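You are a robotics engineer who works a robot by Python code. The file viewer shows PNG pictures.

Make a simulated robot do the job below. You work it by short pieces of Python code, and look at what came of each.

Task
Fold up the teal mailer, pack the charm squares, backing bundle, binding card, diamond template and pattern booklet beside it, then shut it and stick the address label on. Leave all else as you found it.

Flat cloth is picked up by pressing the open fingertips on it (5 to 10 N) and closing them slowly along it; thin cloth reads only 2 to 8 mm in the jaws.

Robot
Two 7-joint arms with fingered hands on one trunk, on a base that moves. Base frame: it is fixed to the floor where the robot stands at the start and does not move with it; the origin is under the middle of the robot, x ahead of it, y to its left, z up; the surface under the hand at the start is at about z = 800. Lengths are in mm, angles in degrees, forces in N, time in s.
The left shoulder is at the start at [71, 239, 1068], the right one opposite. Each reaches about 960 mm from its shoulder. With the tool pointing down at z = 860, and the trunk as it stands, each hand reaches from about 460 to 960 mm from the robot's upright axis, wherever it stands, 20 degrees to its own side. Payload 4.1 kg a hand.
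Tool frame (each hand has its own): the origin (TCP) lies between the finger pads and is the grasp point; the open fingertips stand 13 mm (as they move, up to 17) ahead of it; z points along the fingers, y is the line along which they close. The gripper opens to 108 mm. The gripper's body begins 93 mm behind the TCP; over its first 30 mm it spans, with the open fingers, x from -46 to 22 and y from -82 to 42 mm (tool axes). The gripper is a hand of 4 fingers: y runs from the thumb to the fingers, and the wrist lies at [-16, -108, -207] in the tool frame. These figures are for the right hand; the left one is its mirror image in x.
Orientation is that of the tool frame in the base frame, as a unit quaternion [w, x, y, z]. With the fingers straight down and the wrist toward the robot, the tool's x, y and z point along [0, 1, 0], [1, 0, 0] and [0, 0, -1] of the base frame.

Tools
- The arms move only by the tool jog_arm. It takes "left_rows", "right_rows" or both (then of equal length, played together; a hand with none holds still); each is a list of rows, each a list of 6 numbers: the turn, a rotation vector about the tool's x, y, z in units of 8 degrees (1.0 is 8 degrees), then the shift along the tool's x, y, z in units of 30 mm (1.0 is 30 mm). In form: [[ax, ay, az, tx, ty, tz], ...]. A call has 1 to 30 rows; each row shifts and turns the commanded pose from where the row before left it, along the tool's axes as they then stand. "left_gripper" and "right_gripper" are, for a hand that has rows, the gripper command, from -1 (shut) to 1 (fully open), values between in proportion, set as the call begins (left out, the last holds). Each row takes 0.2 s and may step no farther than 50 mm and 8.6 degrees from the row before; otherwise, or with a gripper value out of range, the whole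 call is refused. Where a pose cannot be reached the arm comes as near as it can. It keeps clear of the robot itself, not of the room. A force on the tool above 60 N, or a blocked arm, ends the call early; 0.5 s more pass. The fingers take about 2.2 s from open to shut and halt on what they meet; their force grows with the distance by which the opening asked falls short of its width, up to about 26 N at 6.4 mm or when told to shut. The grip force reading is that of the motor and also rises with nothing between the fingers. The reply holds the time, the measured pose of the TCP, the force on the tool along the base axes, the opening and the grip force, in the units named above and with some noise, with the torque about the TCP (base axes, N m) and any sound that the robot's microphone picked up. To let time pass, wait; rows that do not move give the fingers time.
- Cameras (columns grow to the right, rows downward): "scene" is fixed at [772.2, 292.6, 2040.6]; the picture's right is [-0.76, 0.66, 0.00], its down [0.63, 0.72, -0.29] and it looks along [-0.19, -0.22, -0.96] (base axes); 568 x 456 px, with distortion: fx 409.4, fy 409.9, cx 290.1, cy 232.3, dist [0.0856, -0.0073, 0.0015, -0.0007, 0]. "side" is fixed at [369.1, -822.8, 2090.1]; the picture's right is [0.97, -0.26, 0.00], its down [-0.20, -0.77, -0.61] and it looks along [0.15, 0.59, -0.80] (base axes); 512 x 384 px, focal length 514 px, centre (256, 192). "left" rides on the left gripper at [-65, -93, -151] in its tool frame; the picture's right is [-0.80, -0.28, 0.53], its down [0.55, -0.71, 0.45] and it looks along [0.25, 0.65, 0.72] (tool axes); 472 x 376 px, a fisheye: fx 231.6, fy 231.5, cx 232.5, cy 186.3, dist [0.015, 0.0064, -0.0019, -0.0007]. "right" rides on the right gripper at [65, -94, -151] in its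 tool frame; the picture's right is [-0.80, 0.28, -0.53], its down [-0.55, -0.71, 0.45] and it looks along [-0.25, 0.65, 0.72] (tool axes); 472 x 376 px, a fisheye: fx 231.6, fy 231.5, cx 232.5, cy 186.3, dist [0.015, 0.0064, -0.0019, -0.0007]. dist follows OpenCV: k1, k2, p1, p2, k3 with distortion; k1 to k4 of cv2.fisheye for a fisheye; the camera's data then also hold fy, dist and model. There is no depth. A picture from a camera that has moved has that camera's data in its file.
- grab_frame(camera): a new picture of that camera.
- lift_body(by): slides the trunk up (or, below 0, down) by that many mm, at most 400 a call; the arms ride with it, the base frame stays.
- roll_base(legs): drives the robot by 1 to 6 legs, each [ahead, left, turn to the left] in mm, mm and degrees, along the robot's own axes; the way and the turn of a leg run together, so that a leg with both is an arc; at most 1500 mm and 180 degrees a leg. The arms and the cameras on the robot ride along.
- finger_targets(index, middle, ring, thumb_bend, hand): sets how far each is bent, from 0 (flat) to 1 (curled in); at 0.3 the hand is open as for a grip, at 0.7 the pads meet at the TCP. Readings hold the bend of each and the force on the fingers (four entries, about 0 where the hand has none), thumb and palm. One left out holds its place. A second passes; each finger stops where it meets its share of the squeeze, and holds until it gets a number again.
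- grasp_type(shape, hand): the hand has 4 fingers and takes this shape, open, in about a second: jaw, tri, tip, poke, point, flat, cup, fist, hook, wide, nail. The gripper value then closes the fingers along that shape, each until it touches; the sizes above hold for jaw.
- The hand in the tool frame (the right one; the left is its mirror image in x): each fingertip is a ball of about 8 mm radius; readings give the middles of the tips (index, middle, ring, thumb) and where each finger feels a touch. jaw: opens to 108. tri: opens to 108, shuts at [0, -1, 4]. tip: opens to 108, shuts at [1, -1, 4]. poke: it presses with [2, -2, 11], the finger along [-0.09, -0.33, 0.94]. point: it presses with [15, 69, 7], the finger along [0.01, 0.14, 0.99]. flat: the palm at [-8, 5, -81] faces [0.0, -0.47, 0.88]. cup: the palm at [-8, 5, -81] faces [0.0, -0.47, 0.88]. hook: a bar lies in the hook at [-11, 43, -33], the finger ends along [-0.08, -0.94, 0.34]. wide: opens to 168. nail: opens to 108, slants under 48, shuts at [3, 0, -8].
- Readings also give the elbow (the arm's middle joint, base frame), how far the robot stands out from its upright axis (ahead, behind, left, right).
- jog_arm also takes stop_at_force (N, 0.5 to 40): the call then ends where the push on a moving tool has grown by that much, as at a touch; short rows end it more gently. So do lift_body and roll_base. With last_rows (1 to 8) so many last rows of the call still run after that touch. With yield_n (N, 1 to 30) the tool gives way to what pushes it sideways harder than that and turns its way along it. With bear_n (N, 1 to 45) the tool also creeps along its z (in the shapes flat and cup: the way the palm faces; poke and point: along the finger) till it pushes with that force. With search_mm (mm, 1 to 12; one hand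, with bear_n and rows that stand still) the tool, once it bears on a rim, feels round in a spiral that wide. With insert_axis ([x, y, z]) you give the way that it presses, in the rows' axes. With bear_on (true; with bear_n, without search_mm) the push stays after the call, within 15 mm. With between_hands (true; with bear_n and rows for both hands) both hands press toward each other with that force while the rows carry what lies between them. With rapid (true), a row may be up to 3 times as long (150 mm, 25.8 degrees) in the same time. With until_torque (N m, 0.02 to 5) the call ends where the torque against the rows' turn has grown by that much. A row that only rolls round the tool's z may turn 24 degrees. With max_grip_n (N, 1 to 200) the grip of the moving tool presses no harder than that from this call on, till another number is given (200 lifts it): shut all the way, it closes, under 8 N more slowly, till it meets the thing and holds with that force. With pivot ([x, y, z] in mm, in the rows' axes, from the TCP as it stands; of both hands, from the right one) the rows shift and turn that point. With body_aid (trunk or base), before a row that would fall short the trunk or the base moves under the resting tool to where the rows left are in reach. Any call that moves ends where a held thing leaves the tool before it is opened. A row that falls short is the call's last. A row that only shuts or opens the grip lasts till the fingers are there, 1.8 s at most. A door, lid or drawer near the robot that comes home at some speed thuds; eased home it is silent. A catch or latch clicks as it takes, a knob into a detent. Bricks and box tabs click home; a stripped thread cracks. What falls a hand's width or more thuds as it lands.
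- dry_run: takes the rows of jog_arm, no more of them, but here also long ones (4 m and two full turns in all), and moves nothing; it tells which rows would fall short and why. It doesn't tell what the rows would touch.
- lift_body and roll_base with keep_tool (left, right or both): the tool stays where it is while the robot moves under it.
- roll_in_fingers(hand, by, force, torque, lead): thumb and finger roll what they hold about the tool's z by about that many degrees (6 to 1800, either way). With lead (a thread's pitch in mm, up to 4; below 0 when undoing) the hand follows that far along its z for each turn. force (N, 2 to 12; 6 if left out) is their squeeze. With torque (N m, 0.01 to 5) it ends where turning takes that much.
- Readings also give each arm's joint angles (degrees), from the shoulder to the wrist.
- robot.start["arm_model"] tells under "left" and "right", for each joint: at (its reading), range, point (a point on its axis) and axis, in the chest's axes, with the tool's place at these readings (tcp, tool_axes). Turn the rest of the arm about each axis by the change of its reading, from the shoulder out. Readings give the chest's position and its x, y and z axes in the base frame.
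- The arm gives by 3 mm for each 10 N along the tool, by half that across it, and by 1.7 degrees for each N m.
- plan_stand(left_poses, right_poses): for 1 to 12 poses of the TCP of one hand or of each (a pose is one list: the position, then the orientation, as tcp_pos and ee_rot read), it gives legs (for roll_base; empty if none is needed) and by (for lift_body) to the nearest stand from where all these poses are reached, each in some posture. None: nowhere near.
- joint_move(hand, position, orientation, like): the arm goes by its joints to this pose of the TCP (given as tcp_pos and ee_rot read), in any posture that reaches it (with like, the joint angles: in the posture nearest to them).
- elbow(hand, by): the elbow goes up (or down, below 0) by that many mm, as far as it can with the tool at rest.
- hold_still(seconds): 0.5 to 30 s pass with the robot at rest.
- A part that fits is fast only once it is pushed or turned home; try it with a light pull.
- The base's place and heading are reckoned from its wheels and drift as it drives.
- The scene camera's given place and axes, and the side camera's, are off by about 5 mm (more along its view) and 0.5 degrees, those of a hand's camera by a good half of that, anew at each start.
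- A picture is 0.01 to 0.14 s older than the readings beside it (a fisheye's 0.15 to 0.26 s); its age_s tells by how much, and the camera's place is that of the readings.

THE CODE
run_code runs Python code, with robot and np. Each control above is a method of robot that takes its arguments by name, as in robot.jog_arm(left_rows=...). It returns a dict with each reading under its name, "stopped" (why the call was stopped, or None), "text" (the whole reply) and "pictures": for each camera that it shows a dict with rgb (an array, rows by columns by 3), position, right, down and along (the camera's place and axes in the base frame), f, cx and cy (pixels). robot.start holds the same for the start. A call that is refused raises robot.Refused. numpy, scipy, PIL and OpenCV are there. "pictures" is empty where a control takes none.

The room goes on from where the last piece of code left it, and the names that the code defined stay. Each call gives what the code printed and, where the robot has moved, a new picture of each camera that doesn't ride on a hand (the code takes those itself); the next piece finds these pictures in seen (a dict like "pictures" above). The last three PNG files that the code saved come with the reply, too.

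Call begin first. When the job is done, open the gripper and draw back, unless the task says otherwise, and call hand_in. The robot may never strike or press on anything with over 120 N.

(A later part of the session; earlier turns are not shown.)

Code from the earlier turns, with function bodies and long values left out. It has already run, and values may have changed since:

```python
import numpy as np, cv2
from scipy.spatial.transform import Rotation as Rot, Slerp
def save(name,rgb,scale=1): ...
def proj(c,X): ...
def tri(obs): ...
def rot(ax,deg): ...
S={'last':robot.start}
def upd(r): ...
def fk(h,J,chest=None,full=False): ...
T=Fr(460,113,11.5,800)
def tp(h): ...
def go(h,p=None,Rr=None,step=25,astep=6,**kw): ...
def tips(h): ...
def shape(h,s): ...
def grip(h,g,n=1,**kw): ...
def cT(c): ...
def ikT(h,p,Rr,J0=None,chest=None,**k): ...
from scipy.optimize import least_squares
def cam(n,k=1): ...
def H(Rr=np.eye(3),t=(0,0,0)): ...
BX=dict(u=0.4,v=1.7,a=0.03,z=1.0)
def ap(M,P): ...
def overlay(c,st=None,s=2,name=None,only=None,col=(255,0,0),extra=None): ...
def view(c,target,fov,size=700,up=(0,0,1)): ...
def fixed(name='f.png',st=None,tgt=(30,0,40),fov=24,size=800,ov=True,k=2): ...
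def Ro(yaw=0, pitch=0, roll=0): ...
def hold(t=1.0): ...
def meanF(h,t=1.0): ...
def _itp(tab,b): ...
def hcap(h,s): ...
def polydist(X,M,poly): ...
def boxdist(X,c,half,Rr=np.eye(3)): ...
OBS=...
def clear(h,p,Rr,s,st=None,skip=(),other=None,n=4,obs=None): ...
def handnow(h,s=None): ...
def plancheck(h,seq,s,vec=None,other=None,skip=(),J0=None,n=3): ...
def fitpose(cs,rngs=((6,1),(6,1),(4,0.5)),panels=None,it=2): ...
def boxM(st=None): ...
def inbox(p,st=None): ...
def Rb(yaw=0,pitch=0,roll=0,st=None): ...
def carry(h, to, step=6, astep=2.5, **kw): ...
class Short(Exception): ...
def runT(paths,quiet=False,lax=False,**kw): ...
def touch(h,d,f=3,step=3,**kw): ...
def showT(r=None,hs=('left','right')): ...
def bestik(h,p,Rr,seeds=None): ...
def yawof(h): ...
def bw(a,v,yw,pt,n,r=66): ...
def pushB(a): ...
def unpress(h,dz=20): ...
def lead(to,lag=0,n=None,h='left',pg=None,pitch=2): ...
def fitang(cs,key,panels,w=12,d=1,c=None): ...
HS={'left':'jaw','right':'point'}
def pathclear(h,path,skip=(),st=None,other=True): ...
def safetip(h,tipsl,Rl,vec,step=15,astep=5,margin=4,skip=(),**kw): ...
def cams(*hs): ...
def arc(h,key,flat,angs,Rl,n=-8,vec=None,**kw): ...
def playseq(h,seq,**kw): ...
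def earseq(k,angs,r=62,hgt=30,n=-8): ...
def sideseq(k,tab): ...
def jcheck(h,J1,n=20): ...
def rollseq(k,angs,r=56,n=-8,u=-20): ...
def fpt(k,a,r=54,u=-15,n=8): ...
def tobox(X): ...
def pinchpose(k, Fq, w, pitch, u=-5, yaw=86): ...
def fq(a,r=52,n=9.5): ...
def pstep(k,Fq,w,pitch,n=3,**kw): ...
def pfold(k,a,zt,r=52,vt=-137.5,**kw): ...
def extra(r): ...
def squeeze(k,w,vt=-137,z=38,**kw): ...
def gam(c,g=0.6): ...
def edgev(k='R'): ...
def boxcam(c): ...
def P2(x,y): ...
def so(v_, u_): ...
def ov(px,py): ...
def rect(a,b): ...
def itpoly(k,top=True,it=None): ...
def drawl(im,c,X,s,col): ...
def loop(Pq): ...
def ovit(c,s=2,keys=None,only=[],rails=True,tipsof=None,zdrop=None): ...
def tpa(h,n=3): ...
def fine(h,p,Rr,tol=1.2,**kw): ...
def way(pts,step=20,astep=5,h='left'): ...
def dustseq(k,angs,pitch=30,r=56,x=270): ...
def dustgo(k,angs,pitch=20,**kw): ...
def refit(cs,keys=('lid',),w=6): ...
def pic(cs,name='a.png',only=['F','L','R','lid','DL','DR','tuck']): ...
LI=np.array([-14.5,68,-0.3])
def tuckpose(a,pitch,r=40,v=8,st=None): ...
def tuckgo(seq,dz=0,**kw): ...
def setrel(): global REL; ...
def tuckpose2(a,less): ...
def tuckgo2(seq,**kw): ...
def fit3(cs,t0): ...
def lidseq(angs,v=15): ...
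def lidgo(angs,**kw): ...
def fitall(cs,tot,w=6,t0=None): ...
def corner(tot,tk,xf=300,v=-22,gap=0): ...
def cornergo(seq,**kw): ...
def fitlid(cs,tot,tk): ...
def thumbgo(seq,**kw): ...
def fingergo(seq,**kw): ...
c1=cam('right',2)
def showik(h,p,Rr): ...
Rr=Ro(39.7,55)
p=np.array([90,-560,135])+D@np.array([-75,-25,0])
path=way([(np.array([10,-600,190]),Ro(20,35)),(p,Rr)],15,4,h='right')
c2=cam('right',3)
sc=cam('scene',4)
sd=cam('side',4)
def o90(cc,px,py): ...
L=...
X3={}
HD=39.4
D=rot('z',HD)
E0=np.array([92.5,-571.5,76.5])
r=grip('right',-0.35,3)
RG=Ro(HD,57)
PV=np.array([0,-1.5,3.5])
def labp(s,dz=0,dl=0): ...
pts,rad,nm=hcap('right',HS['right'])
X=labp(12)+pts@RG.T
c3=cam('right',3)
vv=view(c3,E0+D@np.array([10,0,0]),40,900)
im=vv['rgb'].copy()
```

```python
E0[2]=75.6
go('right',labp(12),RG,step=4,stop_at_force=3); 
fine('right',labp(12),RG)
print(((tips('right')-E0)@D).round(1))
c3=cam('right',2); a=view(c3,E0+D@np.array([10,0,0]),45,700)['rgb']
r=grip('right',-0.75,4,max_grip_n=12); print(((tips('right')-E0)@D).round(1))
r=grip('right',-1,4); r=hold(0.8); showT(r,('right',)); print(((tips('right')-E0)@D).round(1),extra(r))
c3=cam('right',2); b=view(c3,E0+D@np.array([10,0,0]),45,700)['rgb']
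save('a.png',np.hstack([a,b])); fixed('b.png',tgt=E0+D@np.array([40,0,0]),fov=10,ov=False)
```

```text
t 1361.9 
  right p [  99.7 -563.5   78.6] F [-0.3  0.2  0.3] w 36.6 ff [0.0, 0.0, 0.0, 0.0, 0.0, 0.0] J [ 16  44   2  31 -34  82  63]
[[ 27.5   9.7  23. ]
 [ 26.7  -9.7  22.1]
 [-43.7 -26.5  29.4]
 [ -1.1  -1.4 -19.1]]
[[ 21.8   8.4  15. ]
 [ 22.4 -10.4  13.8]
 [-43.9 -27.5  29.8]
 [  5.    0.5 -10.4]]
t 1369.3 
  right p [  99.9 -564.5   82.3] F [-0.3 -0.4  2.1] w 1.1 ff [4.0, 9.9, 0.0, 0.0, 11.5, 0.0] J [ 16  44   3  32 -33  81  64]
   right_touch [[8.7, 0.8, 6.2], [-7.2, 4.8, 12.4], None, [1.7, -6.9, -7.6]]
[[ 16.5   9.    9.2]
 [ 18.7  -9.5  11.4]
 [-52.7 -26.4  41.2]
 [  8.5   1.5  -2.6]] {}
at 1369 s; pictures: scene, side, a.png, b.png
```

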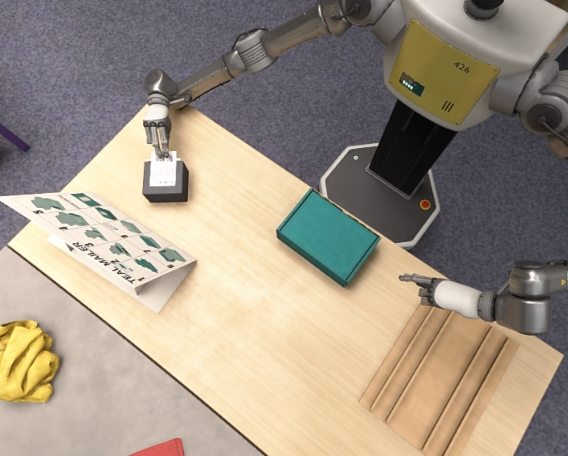

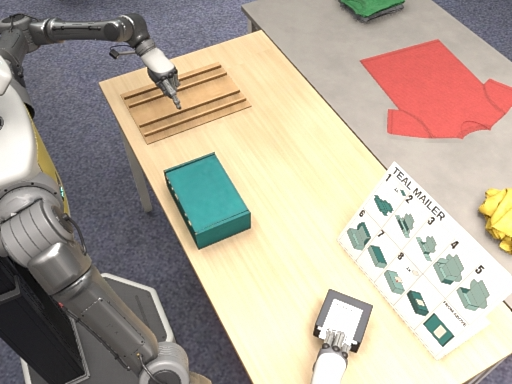

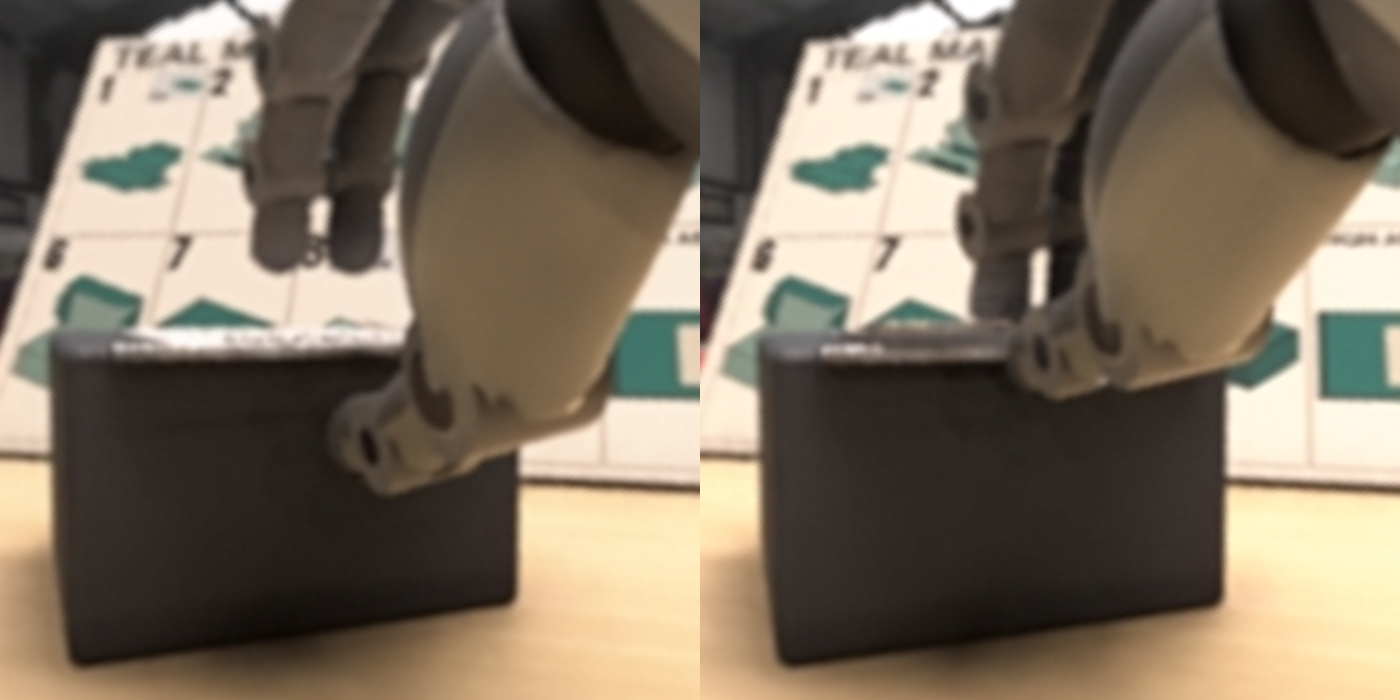

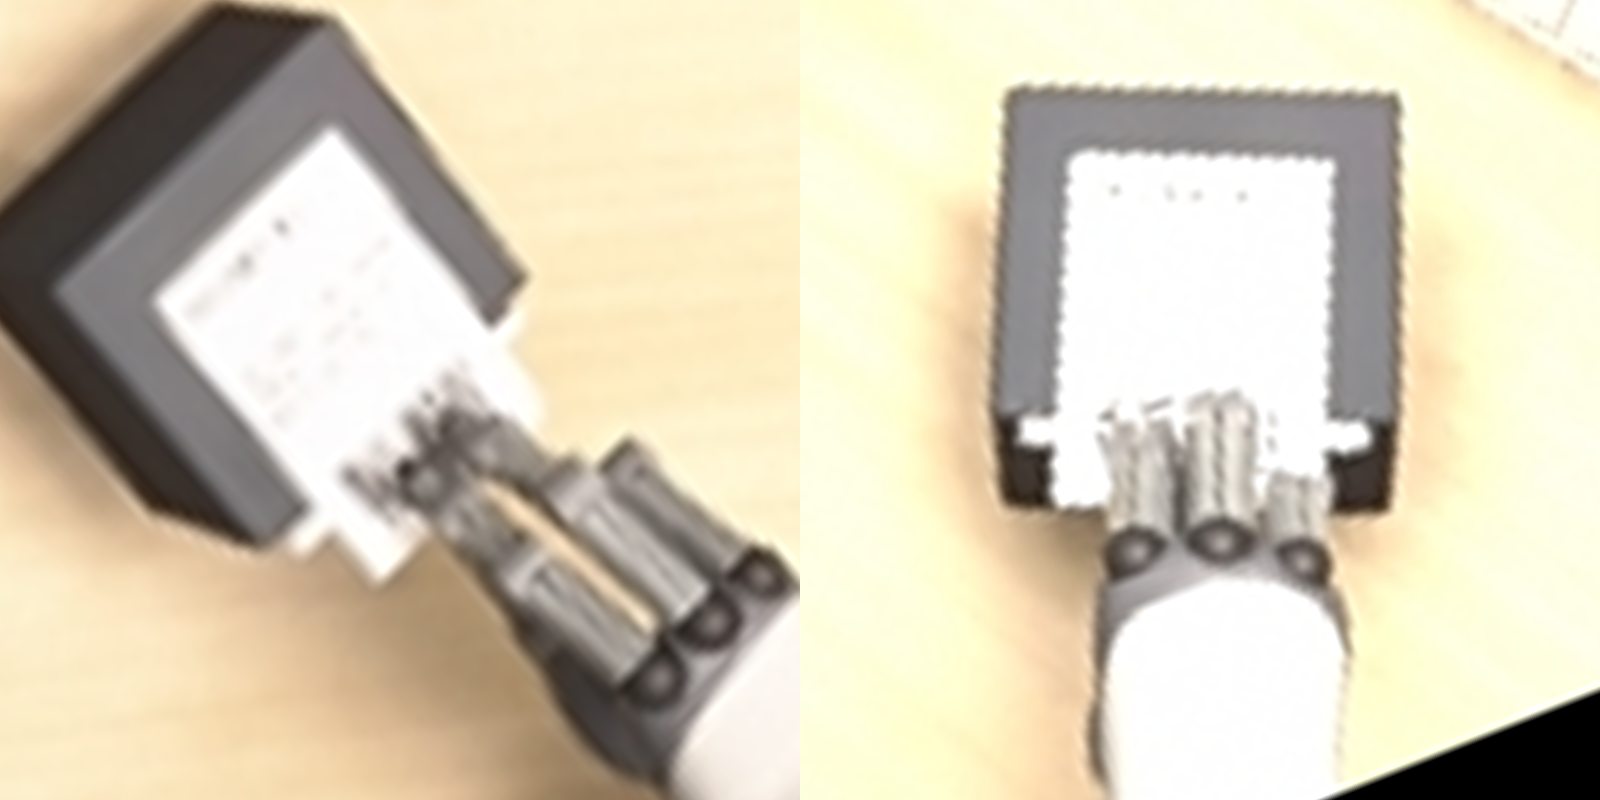

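```python
def labpic(tg=None):
    c3=cam('right',2); p,Rr=tp('right'); tg=p+Rr@np.array([0,0,40]) if tg is None else tg
    save('a.png',view(c3,tg,60,800)['rgb']); fixed('b.png',tgt=tg,fov=12,ov=False)
for i in range(3):
    p,Rr=tp('right'); r=go('right',p+D@np.array([-1,0,7]),Rr,step=2,stop_at_force=6,lax=True,quiet=True)
    print(meanF('right',0.5),S['last']['right_finger forces'],S['last']['right_gripper_width'],extra(r))
print(((tips('right')-E0)@D).round(1))
labpic(E0+D@np.array([40,0,10]))
```

```text
[0.87 1.08 1.82] [3.1, 9.3, 0.0, 0.0, 10.5, 0.1] 0.1 {}
[0.28 0.69 0.88] [3.3, 7.6, 0.0, 0.0, 9.7, 0.1] 0.8 {}
[-0.26 -0.03  0.74] [3.3, 5.8, 0.0, 0.0, 8.4, 0.1] 0.3 {}
[[ 12.8   8.6  29.1]
 [ 11.8 -10.4  27.8]
 [-55.4 -27.5  61.3]
 [  4.7   1.3  17.7]]
at 1375 s; pictures: scene, side, a.png, b.png
```

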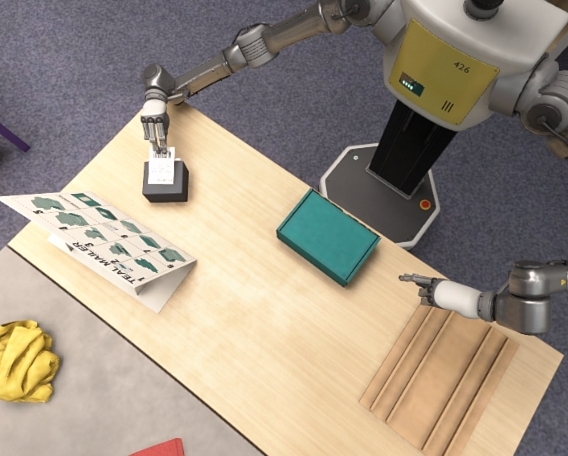

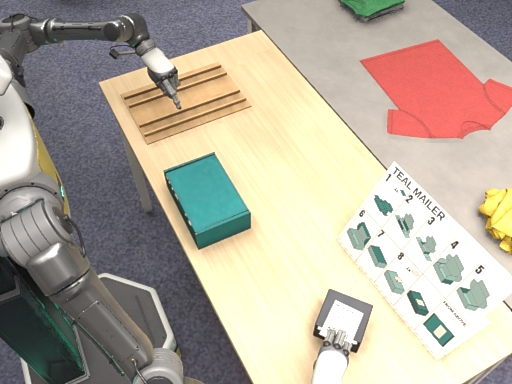

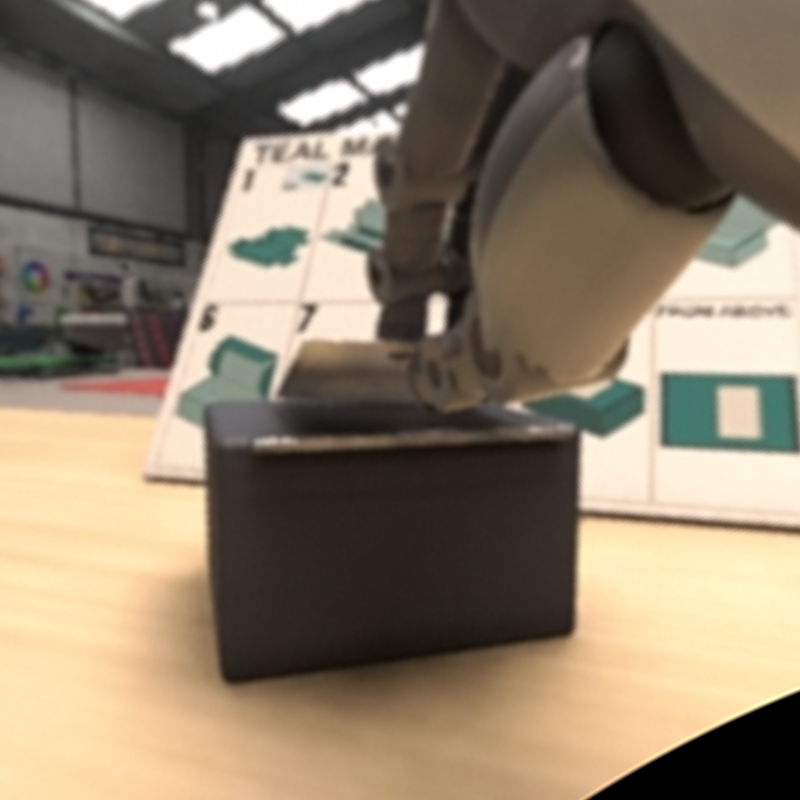

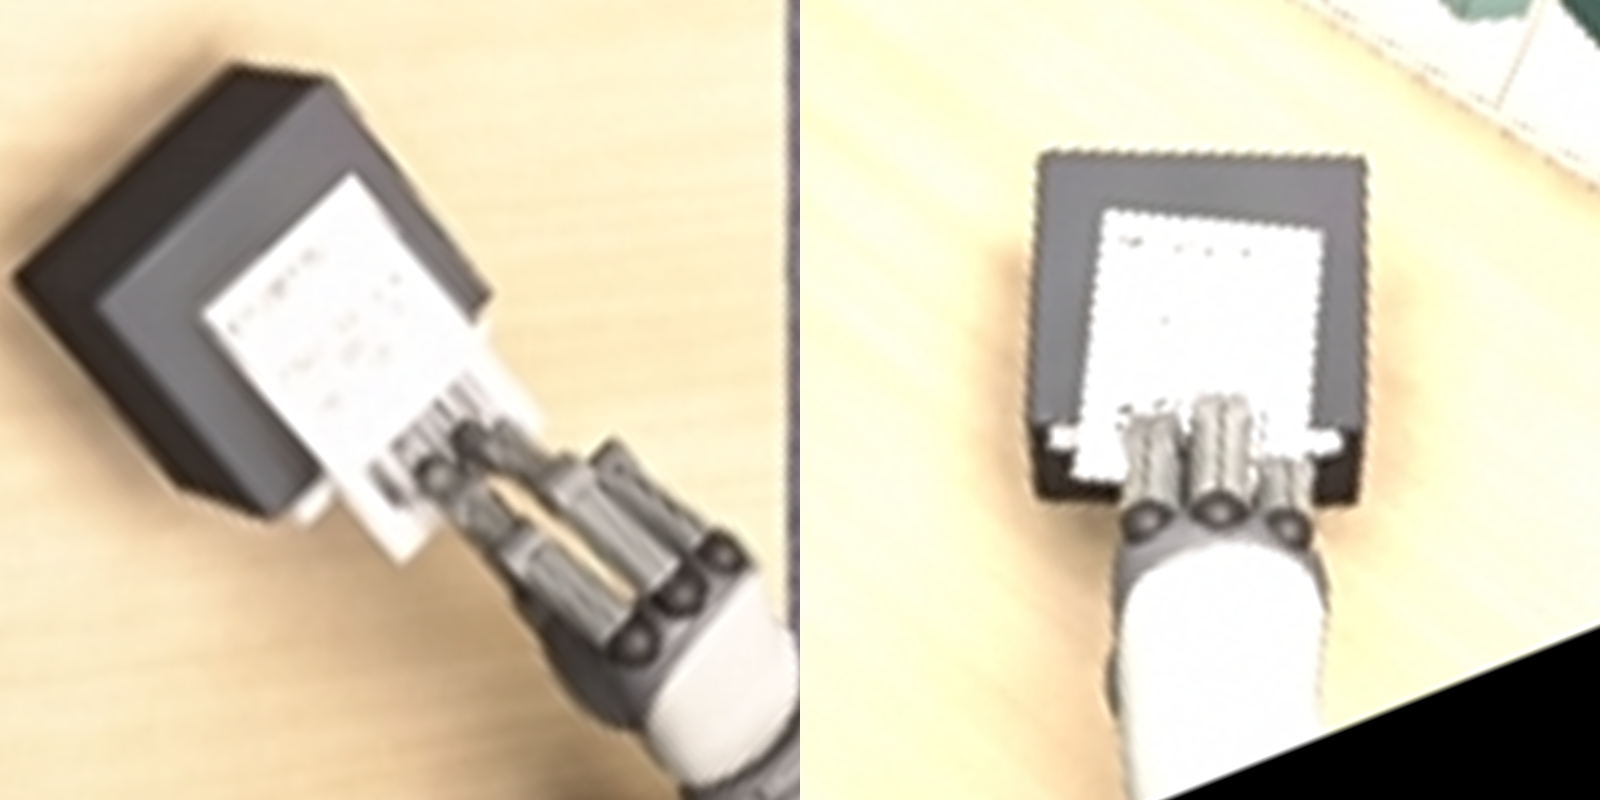

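```python
print(S['last']['right_touch'])
p,Rr=tp('right')
for dz,pt in ((20,63),(45,70),(70,72)):
    r=go('right',p+D@np.array([-3,0,dz]),Ro(HD,pt),step=3,astep=2,stop_at_force=6,lax=True,quiet=True)
    print(meanF('right',0.5),S['last']['right_finger forces'],S['last']['right_gripper_width'],S['last'].get('right_touch'),extra(r),np.round(S['last']['right_joint angles']))
labpic()
```

```text
[[9.3, 0.9, 6.4], [-8.7, 0.1, 7.8], None, [0.7, -3.4, -1.0]]
[ 0.5  -0.34  0.69] [3.8, 4.2, 0.0, 0.1, 8.1, 0.1] 0.3 [[9.5, 1.4, 4.1], [-8.0, -1.9, 3.3], None, [-0.1, -1.1, 1.6]] {} [ 14.  44.   6.  38. -30.  81.  66.]
[-0.15  0.13  0.23] [3.8, 4.0, 0.1, 0.0, 7.9, 0.0] 0.6 [[9.5, 1.5, 4.1], [-9.3, -1.9, 3.2], None, [0.1, -0.8, 2.2]] {} [ 15.  43.   8.  36. -27.  85.  66.]
[ 0.18  0.2  -0.27] [4.1, 3.7, 0.1, 0.0, 7.8, 0.1] 0.0 [[9.9, 1.4, 3.6], [-9.5, -1.8, 2.9], None, [1.0, -1.3, 3.0]] {} [ 14.  43.  11.  42. -28.  83.  68.]
at 1383 s; pictures: scene, side, a.png, b.png
```

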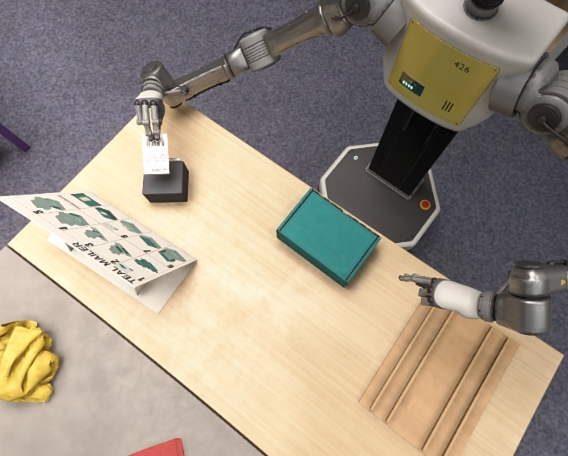

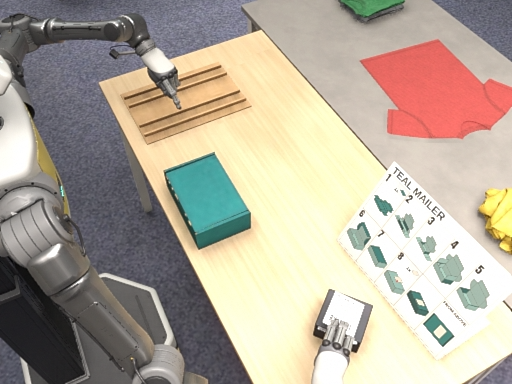

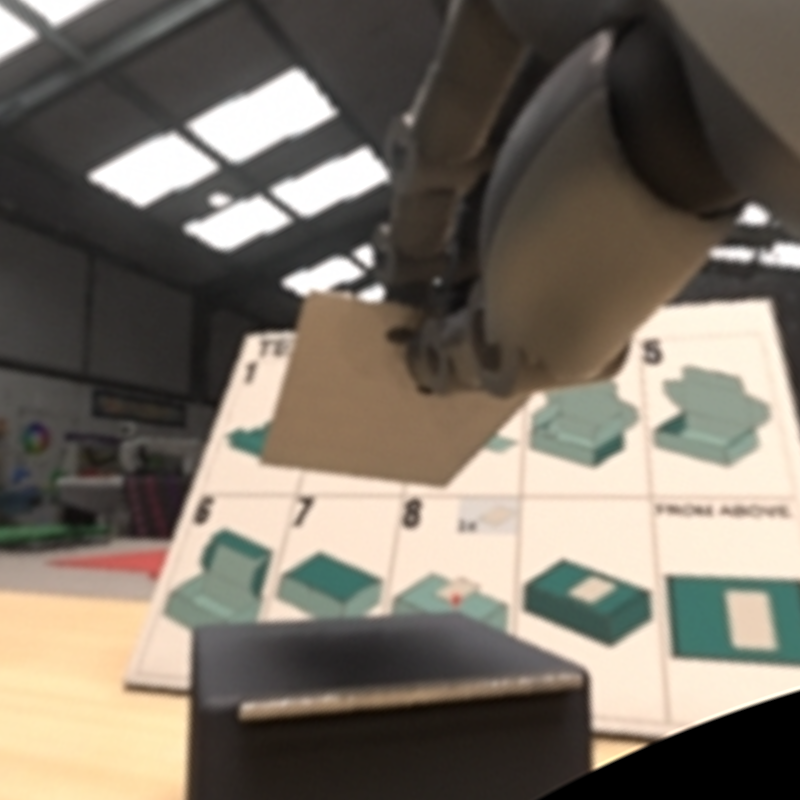

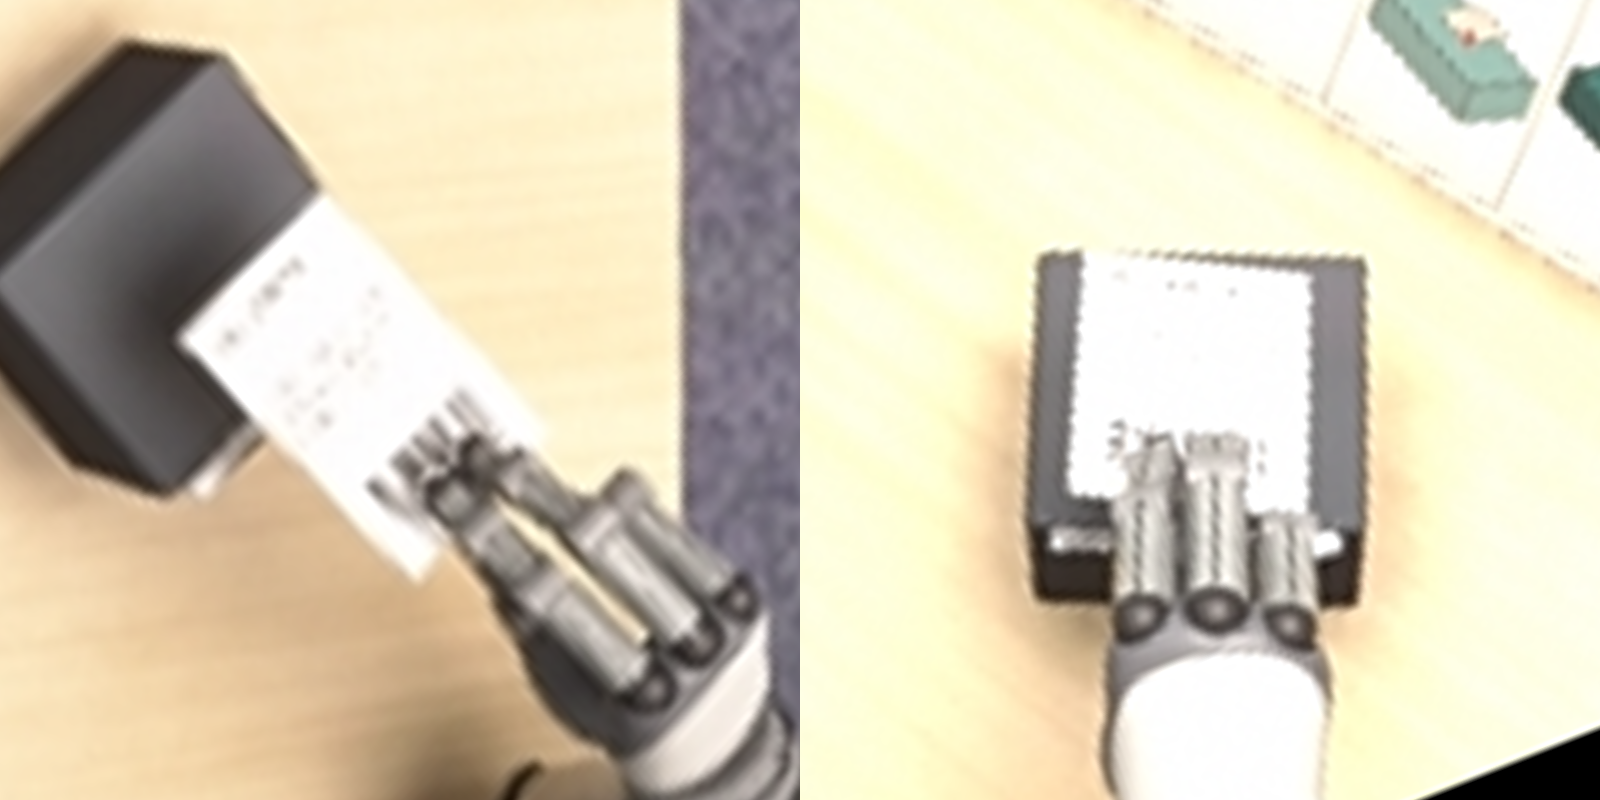

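```python
c4=cam('right',6); sd=cam('side',8)
p,Rr=tp('right'); vv=view(cam('right'),p+Rr@np.array([0,0,40]),60,800)
X=tri([(vv,np.array([750.,620.])),(sd,np.array([439.,331.]))]); print(X)
tg=X[0]
va=view(c4,tg,18,800); vb=view(sd,tg,5.5,800); vc=view(c3,tg,18,800)
save('a.png',np.hstack([va['rgb'],vb['rgb']]))
```

```text
(array([ 350.2133618 , -655.39577208,   62.0213065 ]), [array([-4. , -1.3]), array([0.3, 0.8])])
at 1383 s; pictures: a.png
```

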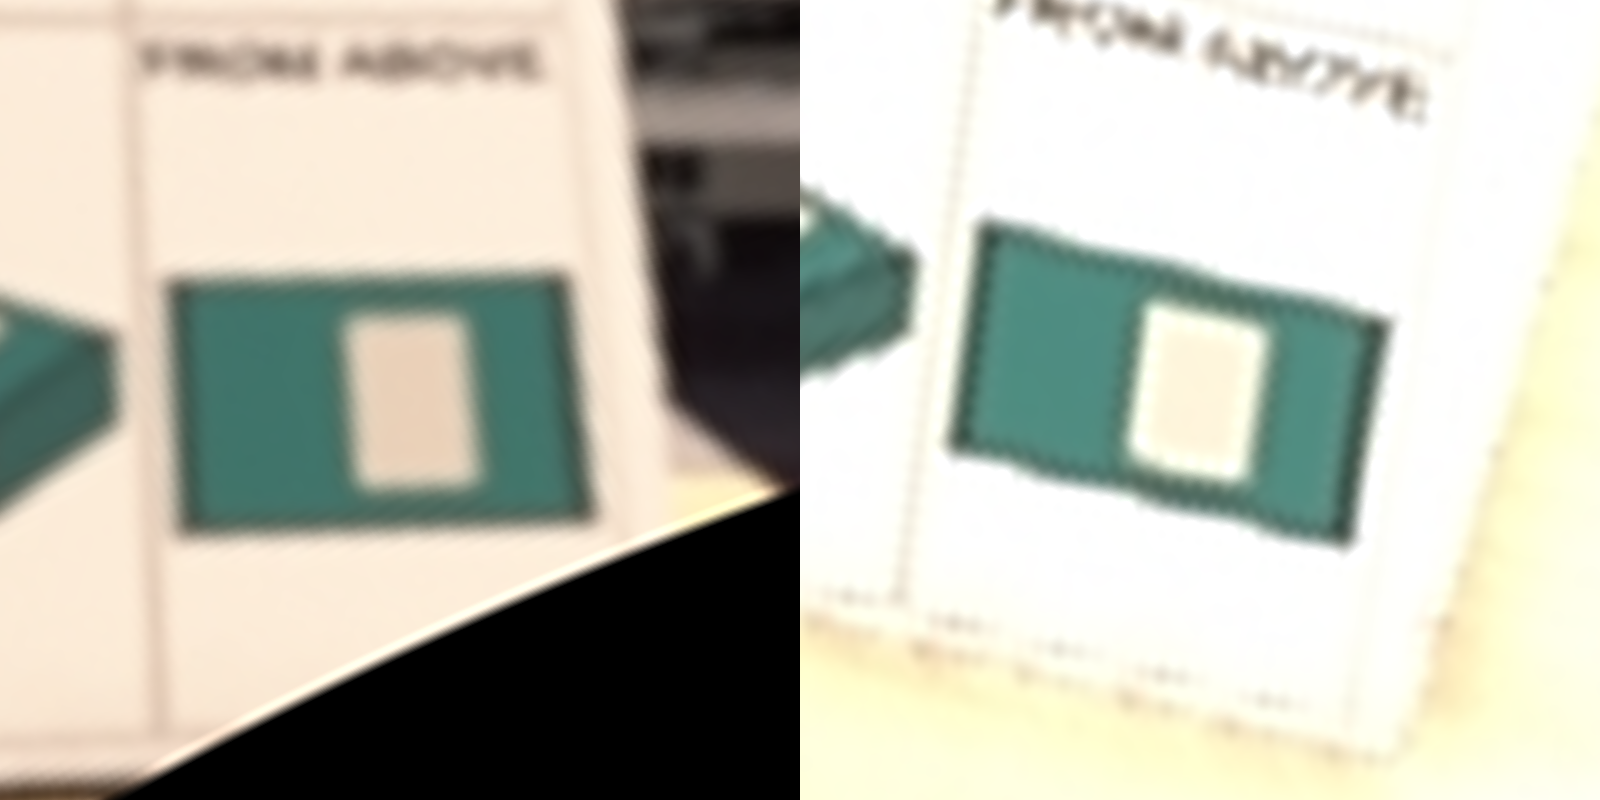

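```python
HS['right']=(0.7,0.7,0.95,0.7)
pts=[(np.array([60,-540,190]),Ro(35,72)),(np.array([0,-350,200]),Ro(18,70)),(np.array([-30,-180,195]),Ro(5,70)),(inbox([-46,-20,175]),Rb(0,70))]
path=way(pts,20,4,h='right'); print(len(path),pathclear('right',path))
J=S['last']['right_joint angles']
for i,(p,Rr) in enumerate(path):
    J,e,m=ikT('right',p,Rr,J,it=20)
    if i%3==0 or i==len(path)-1:
        q=fk('right',J,None,True)[2]; print(p.round(),J.round(),round(e,1),round(m),T.l(q[3]).round(),T.l(q[5]).round())
r=runT({'right':path[:30]},dry=True)
```

```text
30 (67, 'th2', 'F', 29, 30)
[  84. -559.  178.] [  8.  43.  10.  51. -24.  76.  68.] 0.0 39 [-344. -504.  189.] [ -87. -713.  139.]
[  54. -521.  191.] [ -4.  43.   8.  74. -17.  59.  65.] 0.0 56 [-425. -503.  178.] [-130. -661.  153.]
[  36. -464.  194.] [-12.  38.   8.  92. -17.  44.  61.] 0.0 52 [-478. -479.  161.] [-160. -587.  158.]
[  18. -407.  197.] [-18.  32.   6. 105. -20.  31.  57.] 0.0 39 [-516. -441.  143.] [-188. -513.  164.]
[   0. -350.  200.] [-21.  24.   2. 116. -26.  21.  53.] 0.0 28 [-544. -391.  124.] [-215. -437.  169.]
[ -10. -293.  198.] [-24.  15.  -3. 122. -32.  14.  48.] 0.0 22 [-559. -329.  108.] [-231. -364.  167.]
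[ -20. -237.  197.] [-26.   4. -10. 125. -38.  10.  41.] 0.0 19 [-572. -255.  102.] [-246. -290.  166.]
[ -30. -180.  195.] [-31.  -7. -18. 126. -40.   9.  28.] 0.0 16 [-586. -169.  115.] [-259. -216.  164.]
[ -36. -123.  188.] [-36. -16. -27. 125. -33.  11.   9.] 0.0 7 [-597. -108.  139.] [-266. -151.  157.]
[-41. -65. 180.] [-41. -21. -36. 123. -17.  13. -16.] 0.0 2 [-608.  -67.  165.] [-273.  -86.  149.]
[-45. -27. 175.] [-43. -21. -43. 122.  -1.  14. -38.] 5.1 2 [-615.  -61.  172.] [-279.  -44.  142.]
every row is in reach
right fingertips at the last pose, as now bent (base frame): [[426.0, 87.0, 979.0], [428.0, 68.0, 977.0], [360.0, 38.0, 995.0], [421.0, 78.0, 967.0]]
at 1383 s; pictures: scene, side
```

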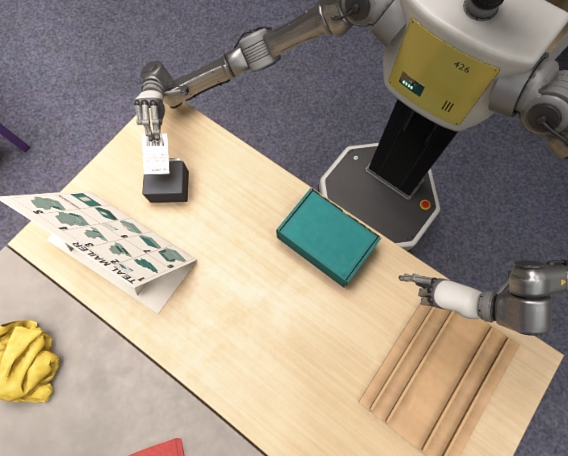

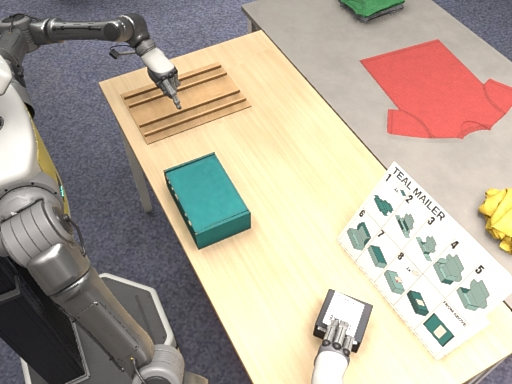

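```python
runT({'right':way(pts[:2],12,3,h='right')}); print(T.l(S['last']['right_elbow']))
r=upd(robot.lift_body(by=110,keep_tool='both')); showT(r); print(T.l(r['chest position']),T.l(r['right_elbow']))
path=way(pts[2:]+[(inbox([-46,-20,108]),Rb(0,75))],20,4,h='right'); r=runT({'right':path},dry=True)
```

```text
t 1388.4 
  right p [  -0.2 -349.2  200.3] F [ 0.7  0.2 -0.7] w 0.0 ff [4.5, 3.9, 0.0, 0.0, 8.3, 0.0] J [-19  14  13 112 -50  31  75]
   right_touch [[10.3, 0.3, 2.7], [-9.0, -2.0, 3.1], None, [0.7, -0.7, 3.3]]
[-527.39380815 -335.59168811  103.3       ]
t 1390.8 
  left p [ 14.5 286.6 200.5] F [-0.1  0.3  0.1] w 103.8 ff [0.0, 0.0, 0.0, 0.0, 0.0, 0.0] J [  9  64 -19 119  96 -52 -43]
  right p [  -0.  -349.2  200.3] F [-0.3  0.6  0.6] w 0.0 ff [4.5, 4.1, 0.0, 0.0, 8.7, 0.0] J [-17   6  15  96 -45  45  59]
   right_touch [[10.2, 1.3, 3.1], [-8.5, -2.4, 3.2], None, [0.6, -1.7, 3.0]]
[-488.82871194    3.93578258  567.1       ] [-514.77925356 -281.11294902  195.8       ]
every row is in reach
right fingertips at the last pose, as now bent (base frame): [[423.0, 87.0, 912.0], [426.0, 68.0, 911.0], [357.0, 37.0, 922.0], [421.0, 78.0, 900.0]]
at 1391 s; pictures: scene, side
```

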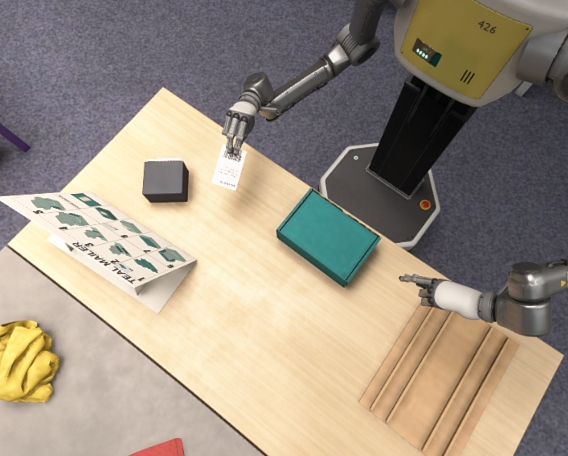

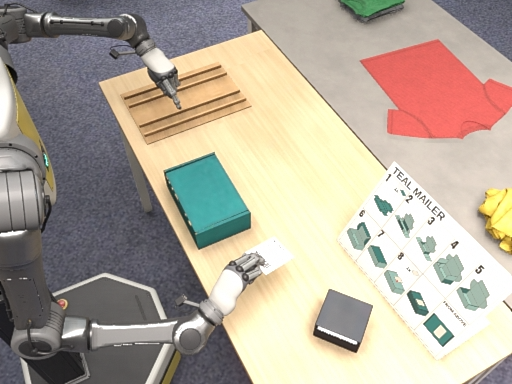

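```python
r=upd(robot.elbow(hand='right',by=110)); showT(r,('right',)); print(T.l(r['right_elbow']))
path=way(pts[2:]+[(inbox([-46,-20,108]),Rb(0,75))],20,4,h='right'); r=runT({'right':path},dry=True)
if 'every row' in r['text']:
    runT({'right':way(pts[2:3]+[(inbox([-46,-20,160]),Rb(0,73))],12,3,h='right')}); print(T.l(S['last']['right_elbow']))
    safetip('left',[inbox([45,90,150])],[Rb(-85,15)],LI); showT()
    cs=cams('left','right'); save('a.png',np.hstack([overlay(c,only=['lid']) for c in cs[2:]])); fixed('b.png',tgt=(0,-20,110),fov=14,ov=False)
```

```text
t 1392.8 
  right p [  -0.4 -351.1  200.6] F [-0.8 -0.1 -0.5] w 0.0 ff [4.2, 4.4, 0.1, 0.0, 8.7, 0.0] J [-20  45 -23 112  46  34 -14]
   right_touch [[10.6, 1.4, 3.0], [-9.3, -1.1, 2.0], None, [1.2, -1.4, 2.4]]
[-525.79580655 -498.27621839  306.5       ]
every row is in reach
right fingertips at the last pose, as now bent (base frame): [[423.0, 89.0, 911.0], [425.0, 70.0, 910.0], [357.0, 38.0, 921.0], [421.0, 80.0, 899.0]]
t 1399.2 
  right p [-47.3 -24.6 160.2] F [ 1.3  0.3 -0.7] w 0.0 ff [4.3, 4.6, 0.0, 0.1, 8.8, 0.0] J [-26  -2 -44 106  37  39 -58]
   right_touch [[10.2, 1.4, 3.6], [-9.4, -1.0, 3.1], None, [0.8, -1.3, 3.2]]
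[-566.98968283 -193.64797847  215.        ]
clear (56, 'idx3', 'lid', 15, 16)
t 1401.9 
  left p [ 57.8 148.6 131.5] F [-0.   0.4 -0.3] w 103.8 ff [0.1, 0.0, 0.0, 0.1, 0.0, 0.0] J [ 25  45 -35 105  89 -59 -51]
  right p [-46.9 -24.3 160.5] F [ 0.2  0.2 -0.2] w 0.0 ff [4.5, 4.6, 0.0, 0.0, 8.8, 0.0] J [-26  -2 -44 106  36  39 -59]
   right_touch [[10.5, 1.4, 2.9], [-9.4, -1.7, 2.8], None, [1.0, -1.9, 3.2]]
at 1402 s; pictures: scene, side, a.png, b.png
```

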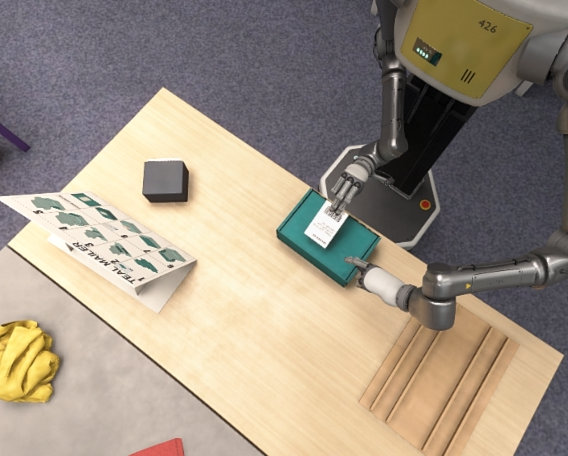

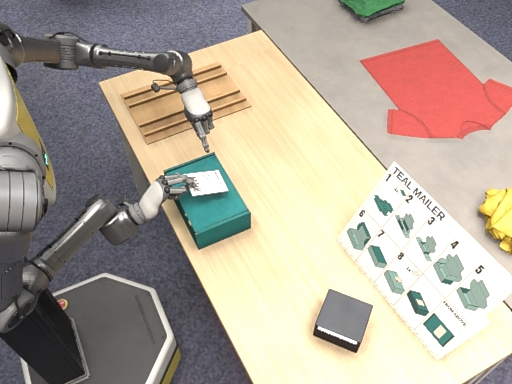

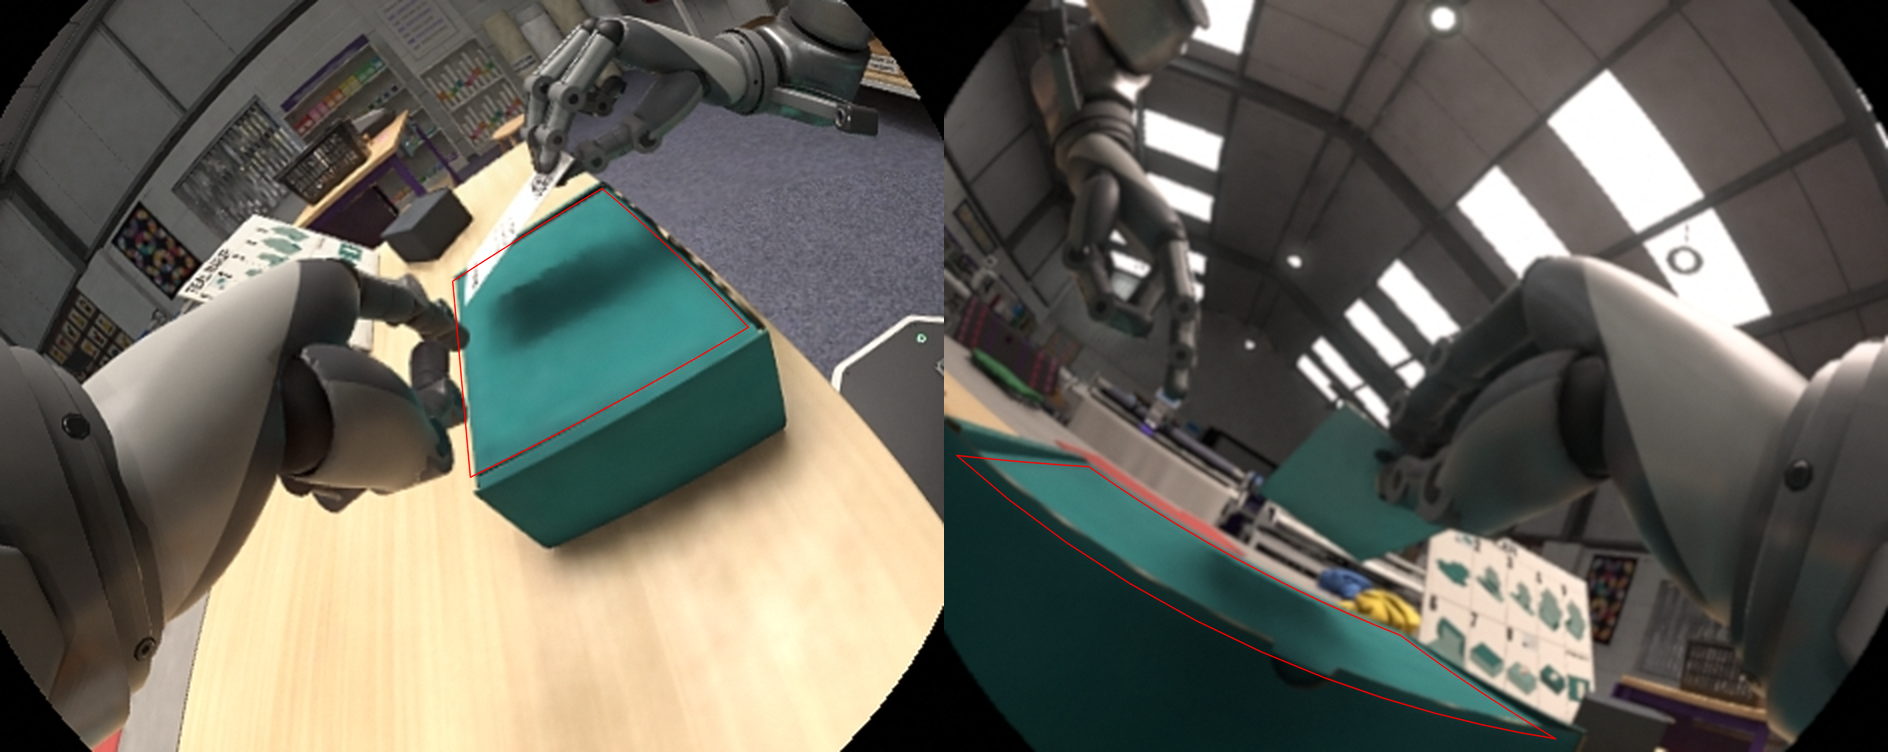

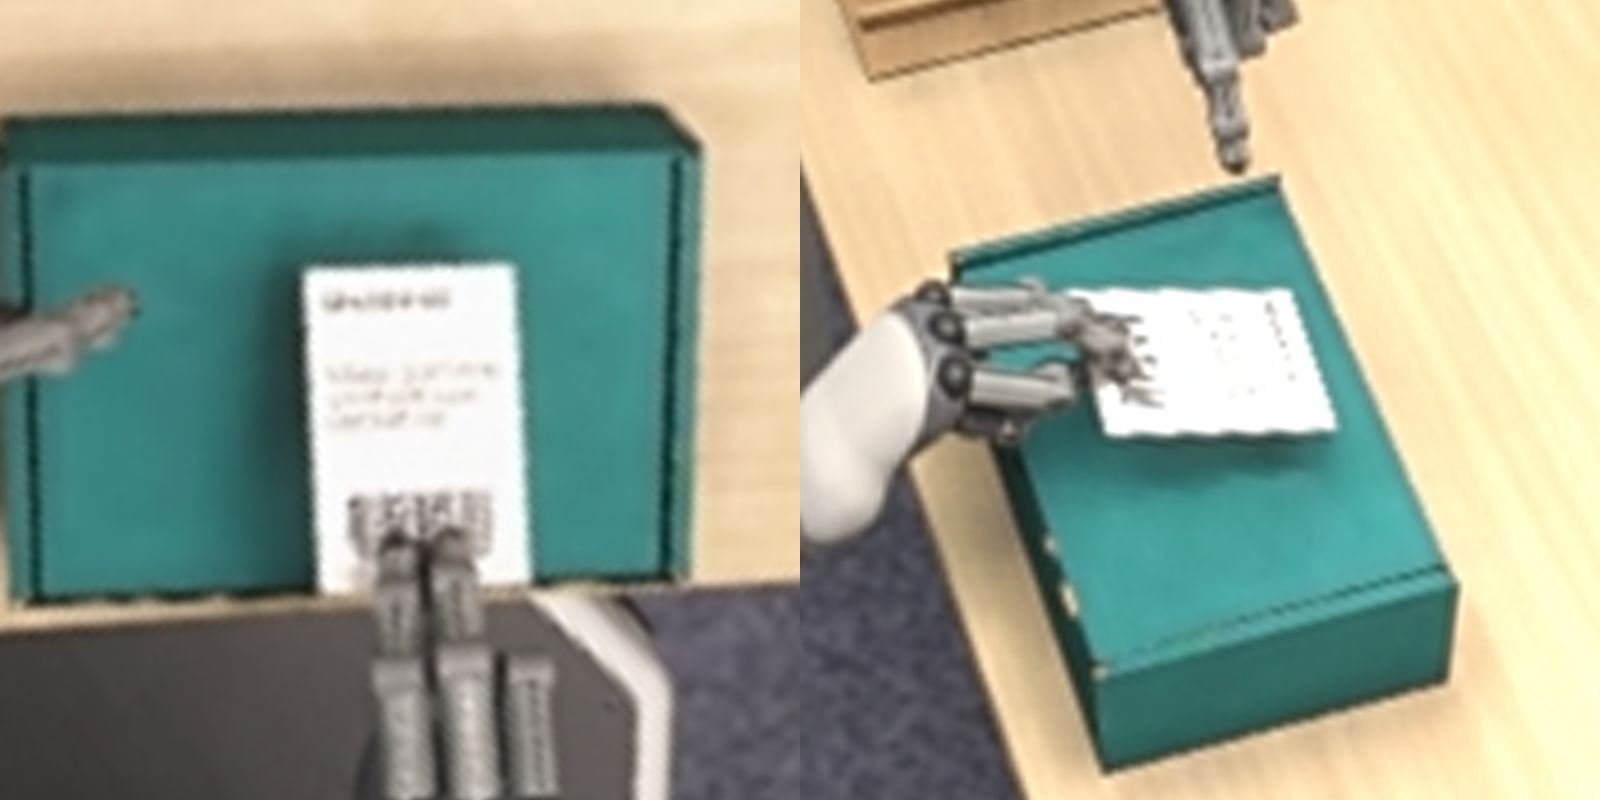

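```python
vs=view(cs[0],(0,-20,110),14,800,up=(1,0,0)); vd=view(cs[1],(0,-20,110),14,800,up=(0,0,1))
LC={'nL':(-57.5,38),'nR':(-57.5,-38),'fL':(57.5,38),'fR':(57.5,-38)}
obs=[(vs,'fL',(303,267),5),(vs,'fR',(514,263),5),(vs,'nL',(317,597),6),(vs,'nR',(533,588),6),
     (vd,'fL',(491,290),5),(vd,'fR',(537,432),5),(vd,'nR',(309,437),5),
     (cs[3],'nL',P2(1338,404),1.5),(cs[3],'fL',P2(1263,497),1.5),(cs[3],'fR',P2(1362,561),1.5),(cs[2],'fL',P2(467,305),1.5)]
def labM(x): return H(Rot.from_euler('ZYX',x[3:6],degrees=True).as_matrix(),x[:3])
def lres(x): 
    M=labM(x); return np.concatenate([(proj(c,ap(M,np.r_[LC[k],0]))-np.array(q))/s for c,k,q,s in obs])
f=least_squares(lres,[0,-25,140,0,20,9]); print(f.x.round(1),f.fun.round(1))
ML=labM(f.x); p,Rr=tp('right'); LT=np.linalg.inv(H(Rr,p))@ML; print(LT.round(2))
for k in LC: print(k,tobox(ap(ML,np.r_[LC[k],0])).round(1))
b=dict(BX); fitpose(cs[:2],((4,0.5),(4,0.5),(2,0.25)),panels=['base','F','B','L','R','lid'],it=2); print(b['u'],b['v'],b['a'])
im=overlay(vs,None,1,only=['lid','L','R','F','B']); drawl(im,vs,loop(ap(ML,np.array([np.r_[LC[k],0] for k in ('nL','fL','fR','nR')]))),1,(255,0,255))
im2=overlay(cs[2],None,2,only=['lid']); drawl(im2,cs[2],loop(ap(ML,np.array([np.r_[LC[k],0] for k in ('nL','fL','fR','nR')]))),2,(255,0,255))
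save('a.png',np.hstack([im[:752],im2]))
```

```text
[ -1.1 -23.8 143.5  -0.1  20.2   5.1] [ 1.3  0.5  1.2  0.5  0.8  0.1  0.1  0.2 -0.4  0.9  0.1 -0.8 -0.7 -0.9  0.2  0.4 -3.1 -1.  -0.2  1.  -1.8  0.1]
[[-0.    1.   -0.09  0.49]
 [-0.06  0.09  0.99 -2.92]
 [ 1.    0.01  0.06 48.73]
 [ 0.    0.    0.    1.  ]]
nL [-55.   21.3 166.5]
nR [-57.  -54.4 160.2]
fL [ 52.9  21.7 126.7]
fR [ 50.9 -54.  120.5]
{'u': 0.8, 'v': -6.2, 'a': -0.2}
1.0 -7.5 -0.3
at 1402 s; pictures: a.png
```

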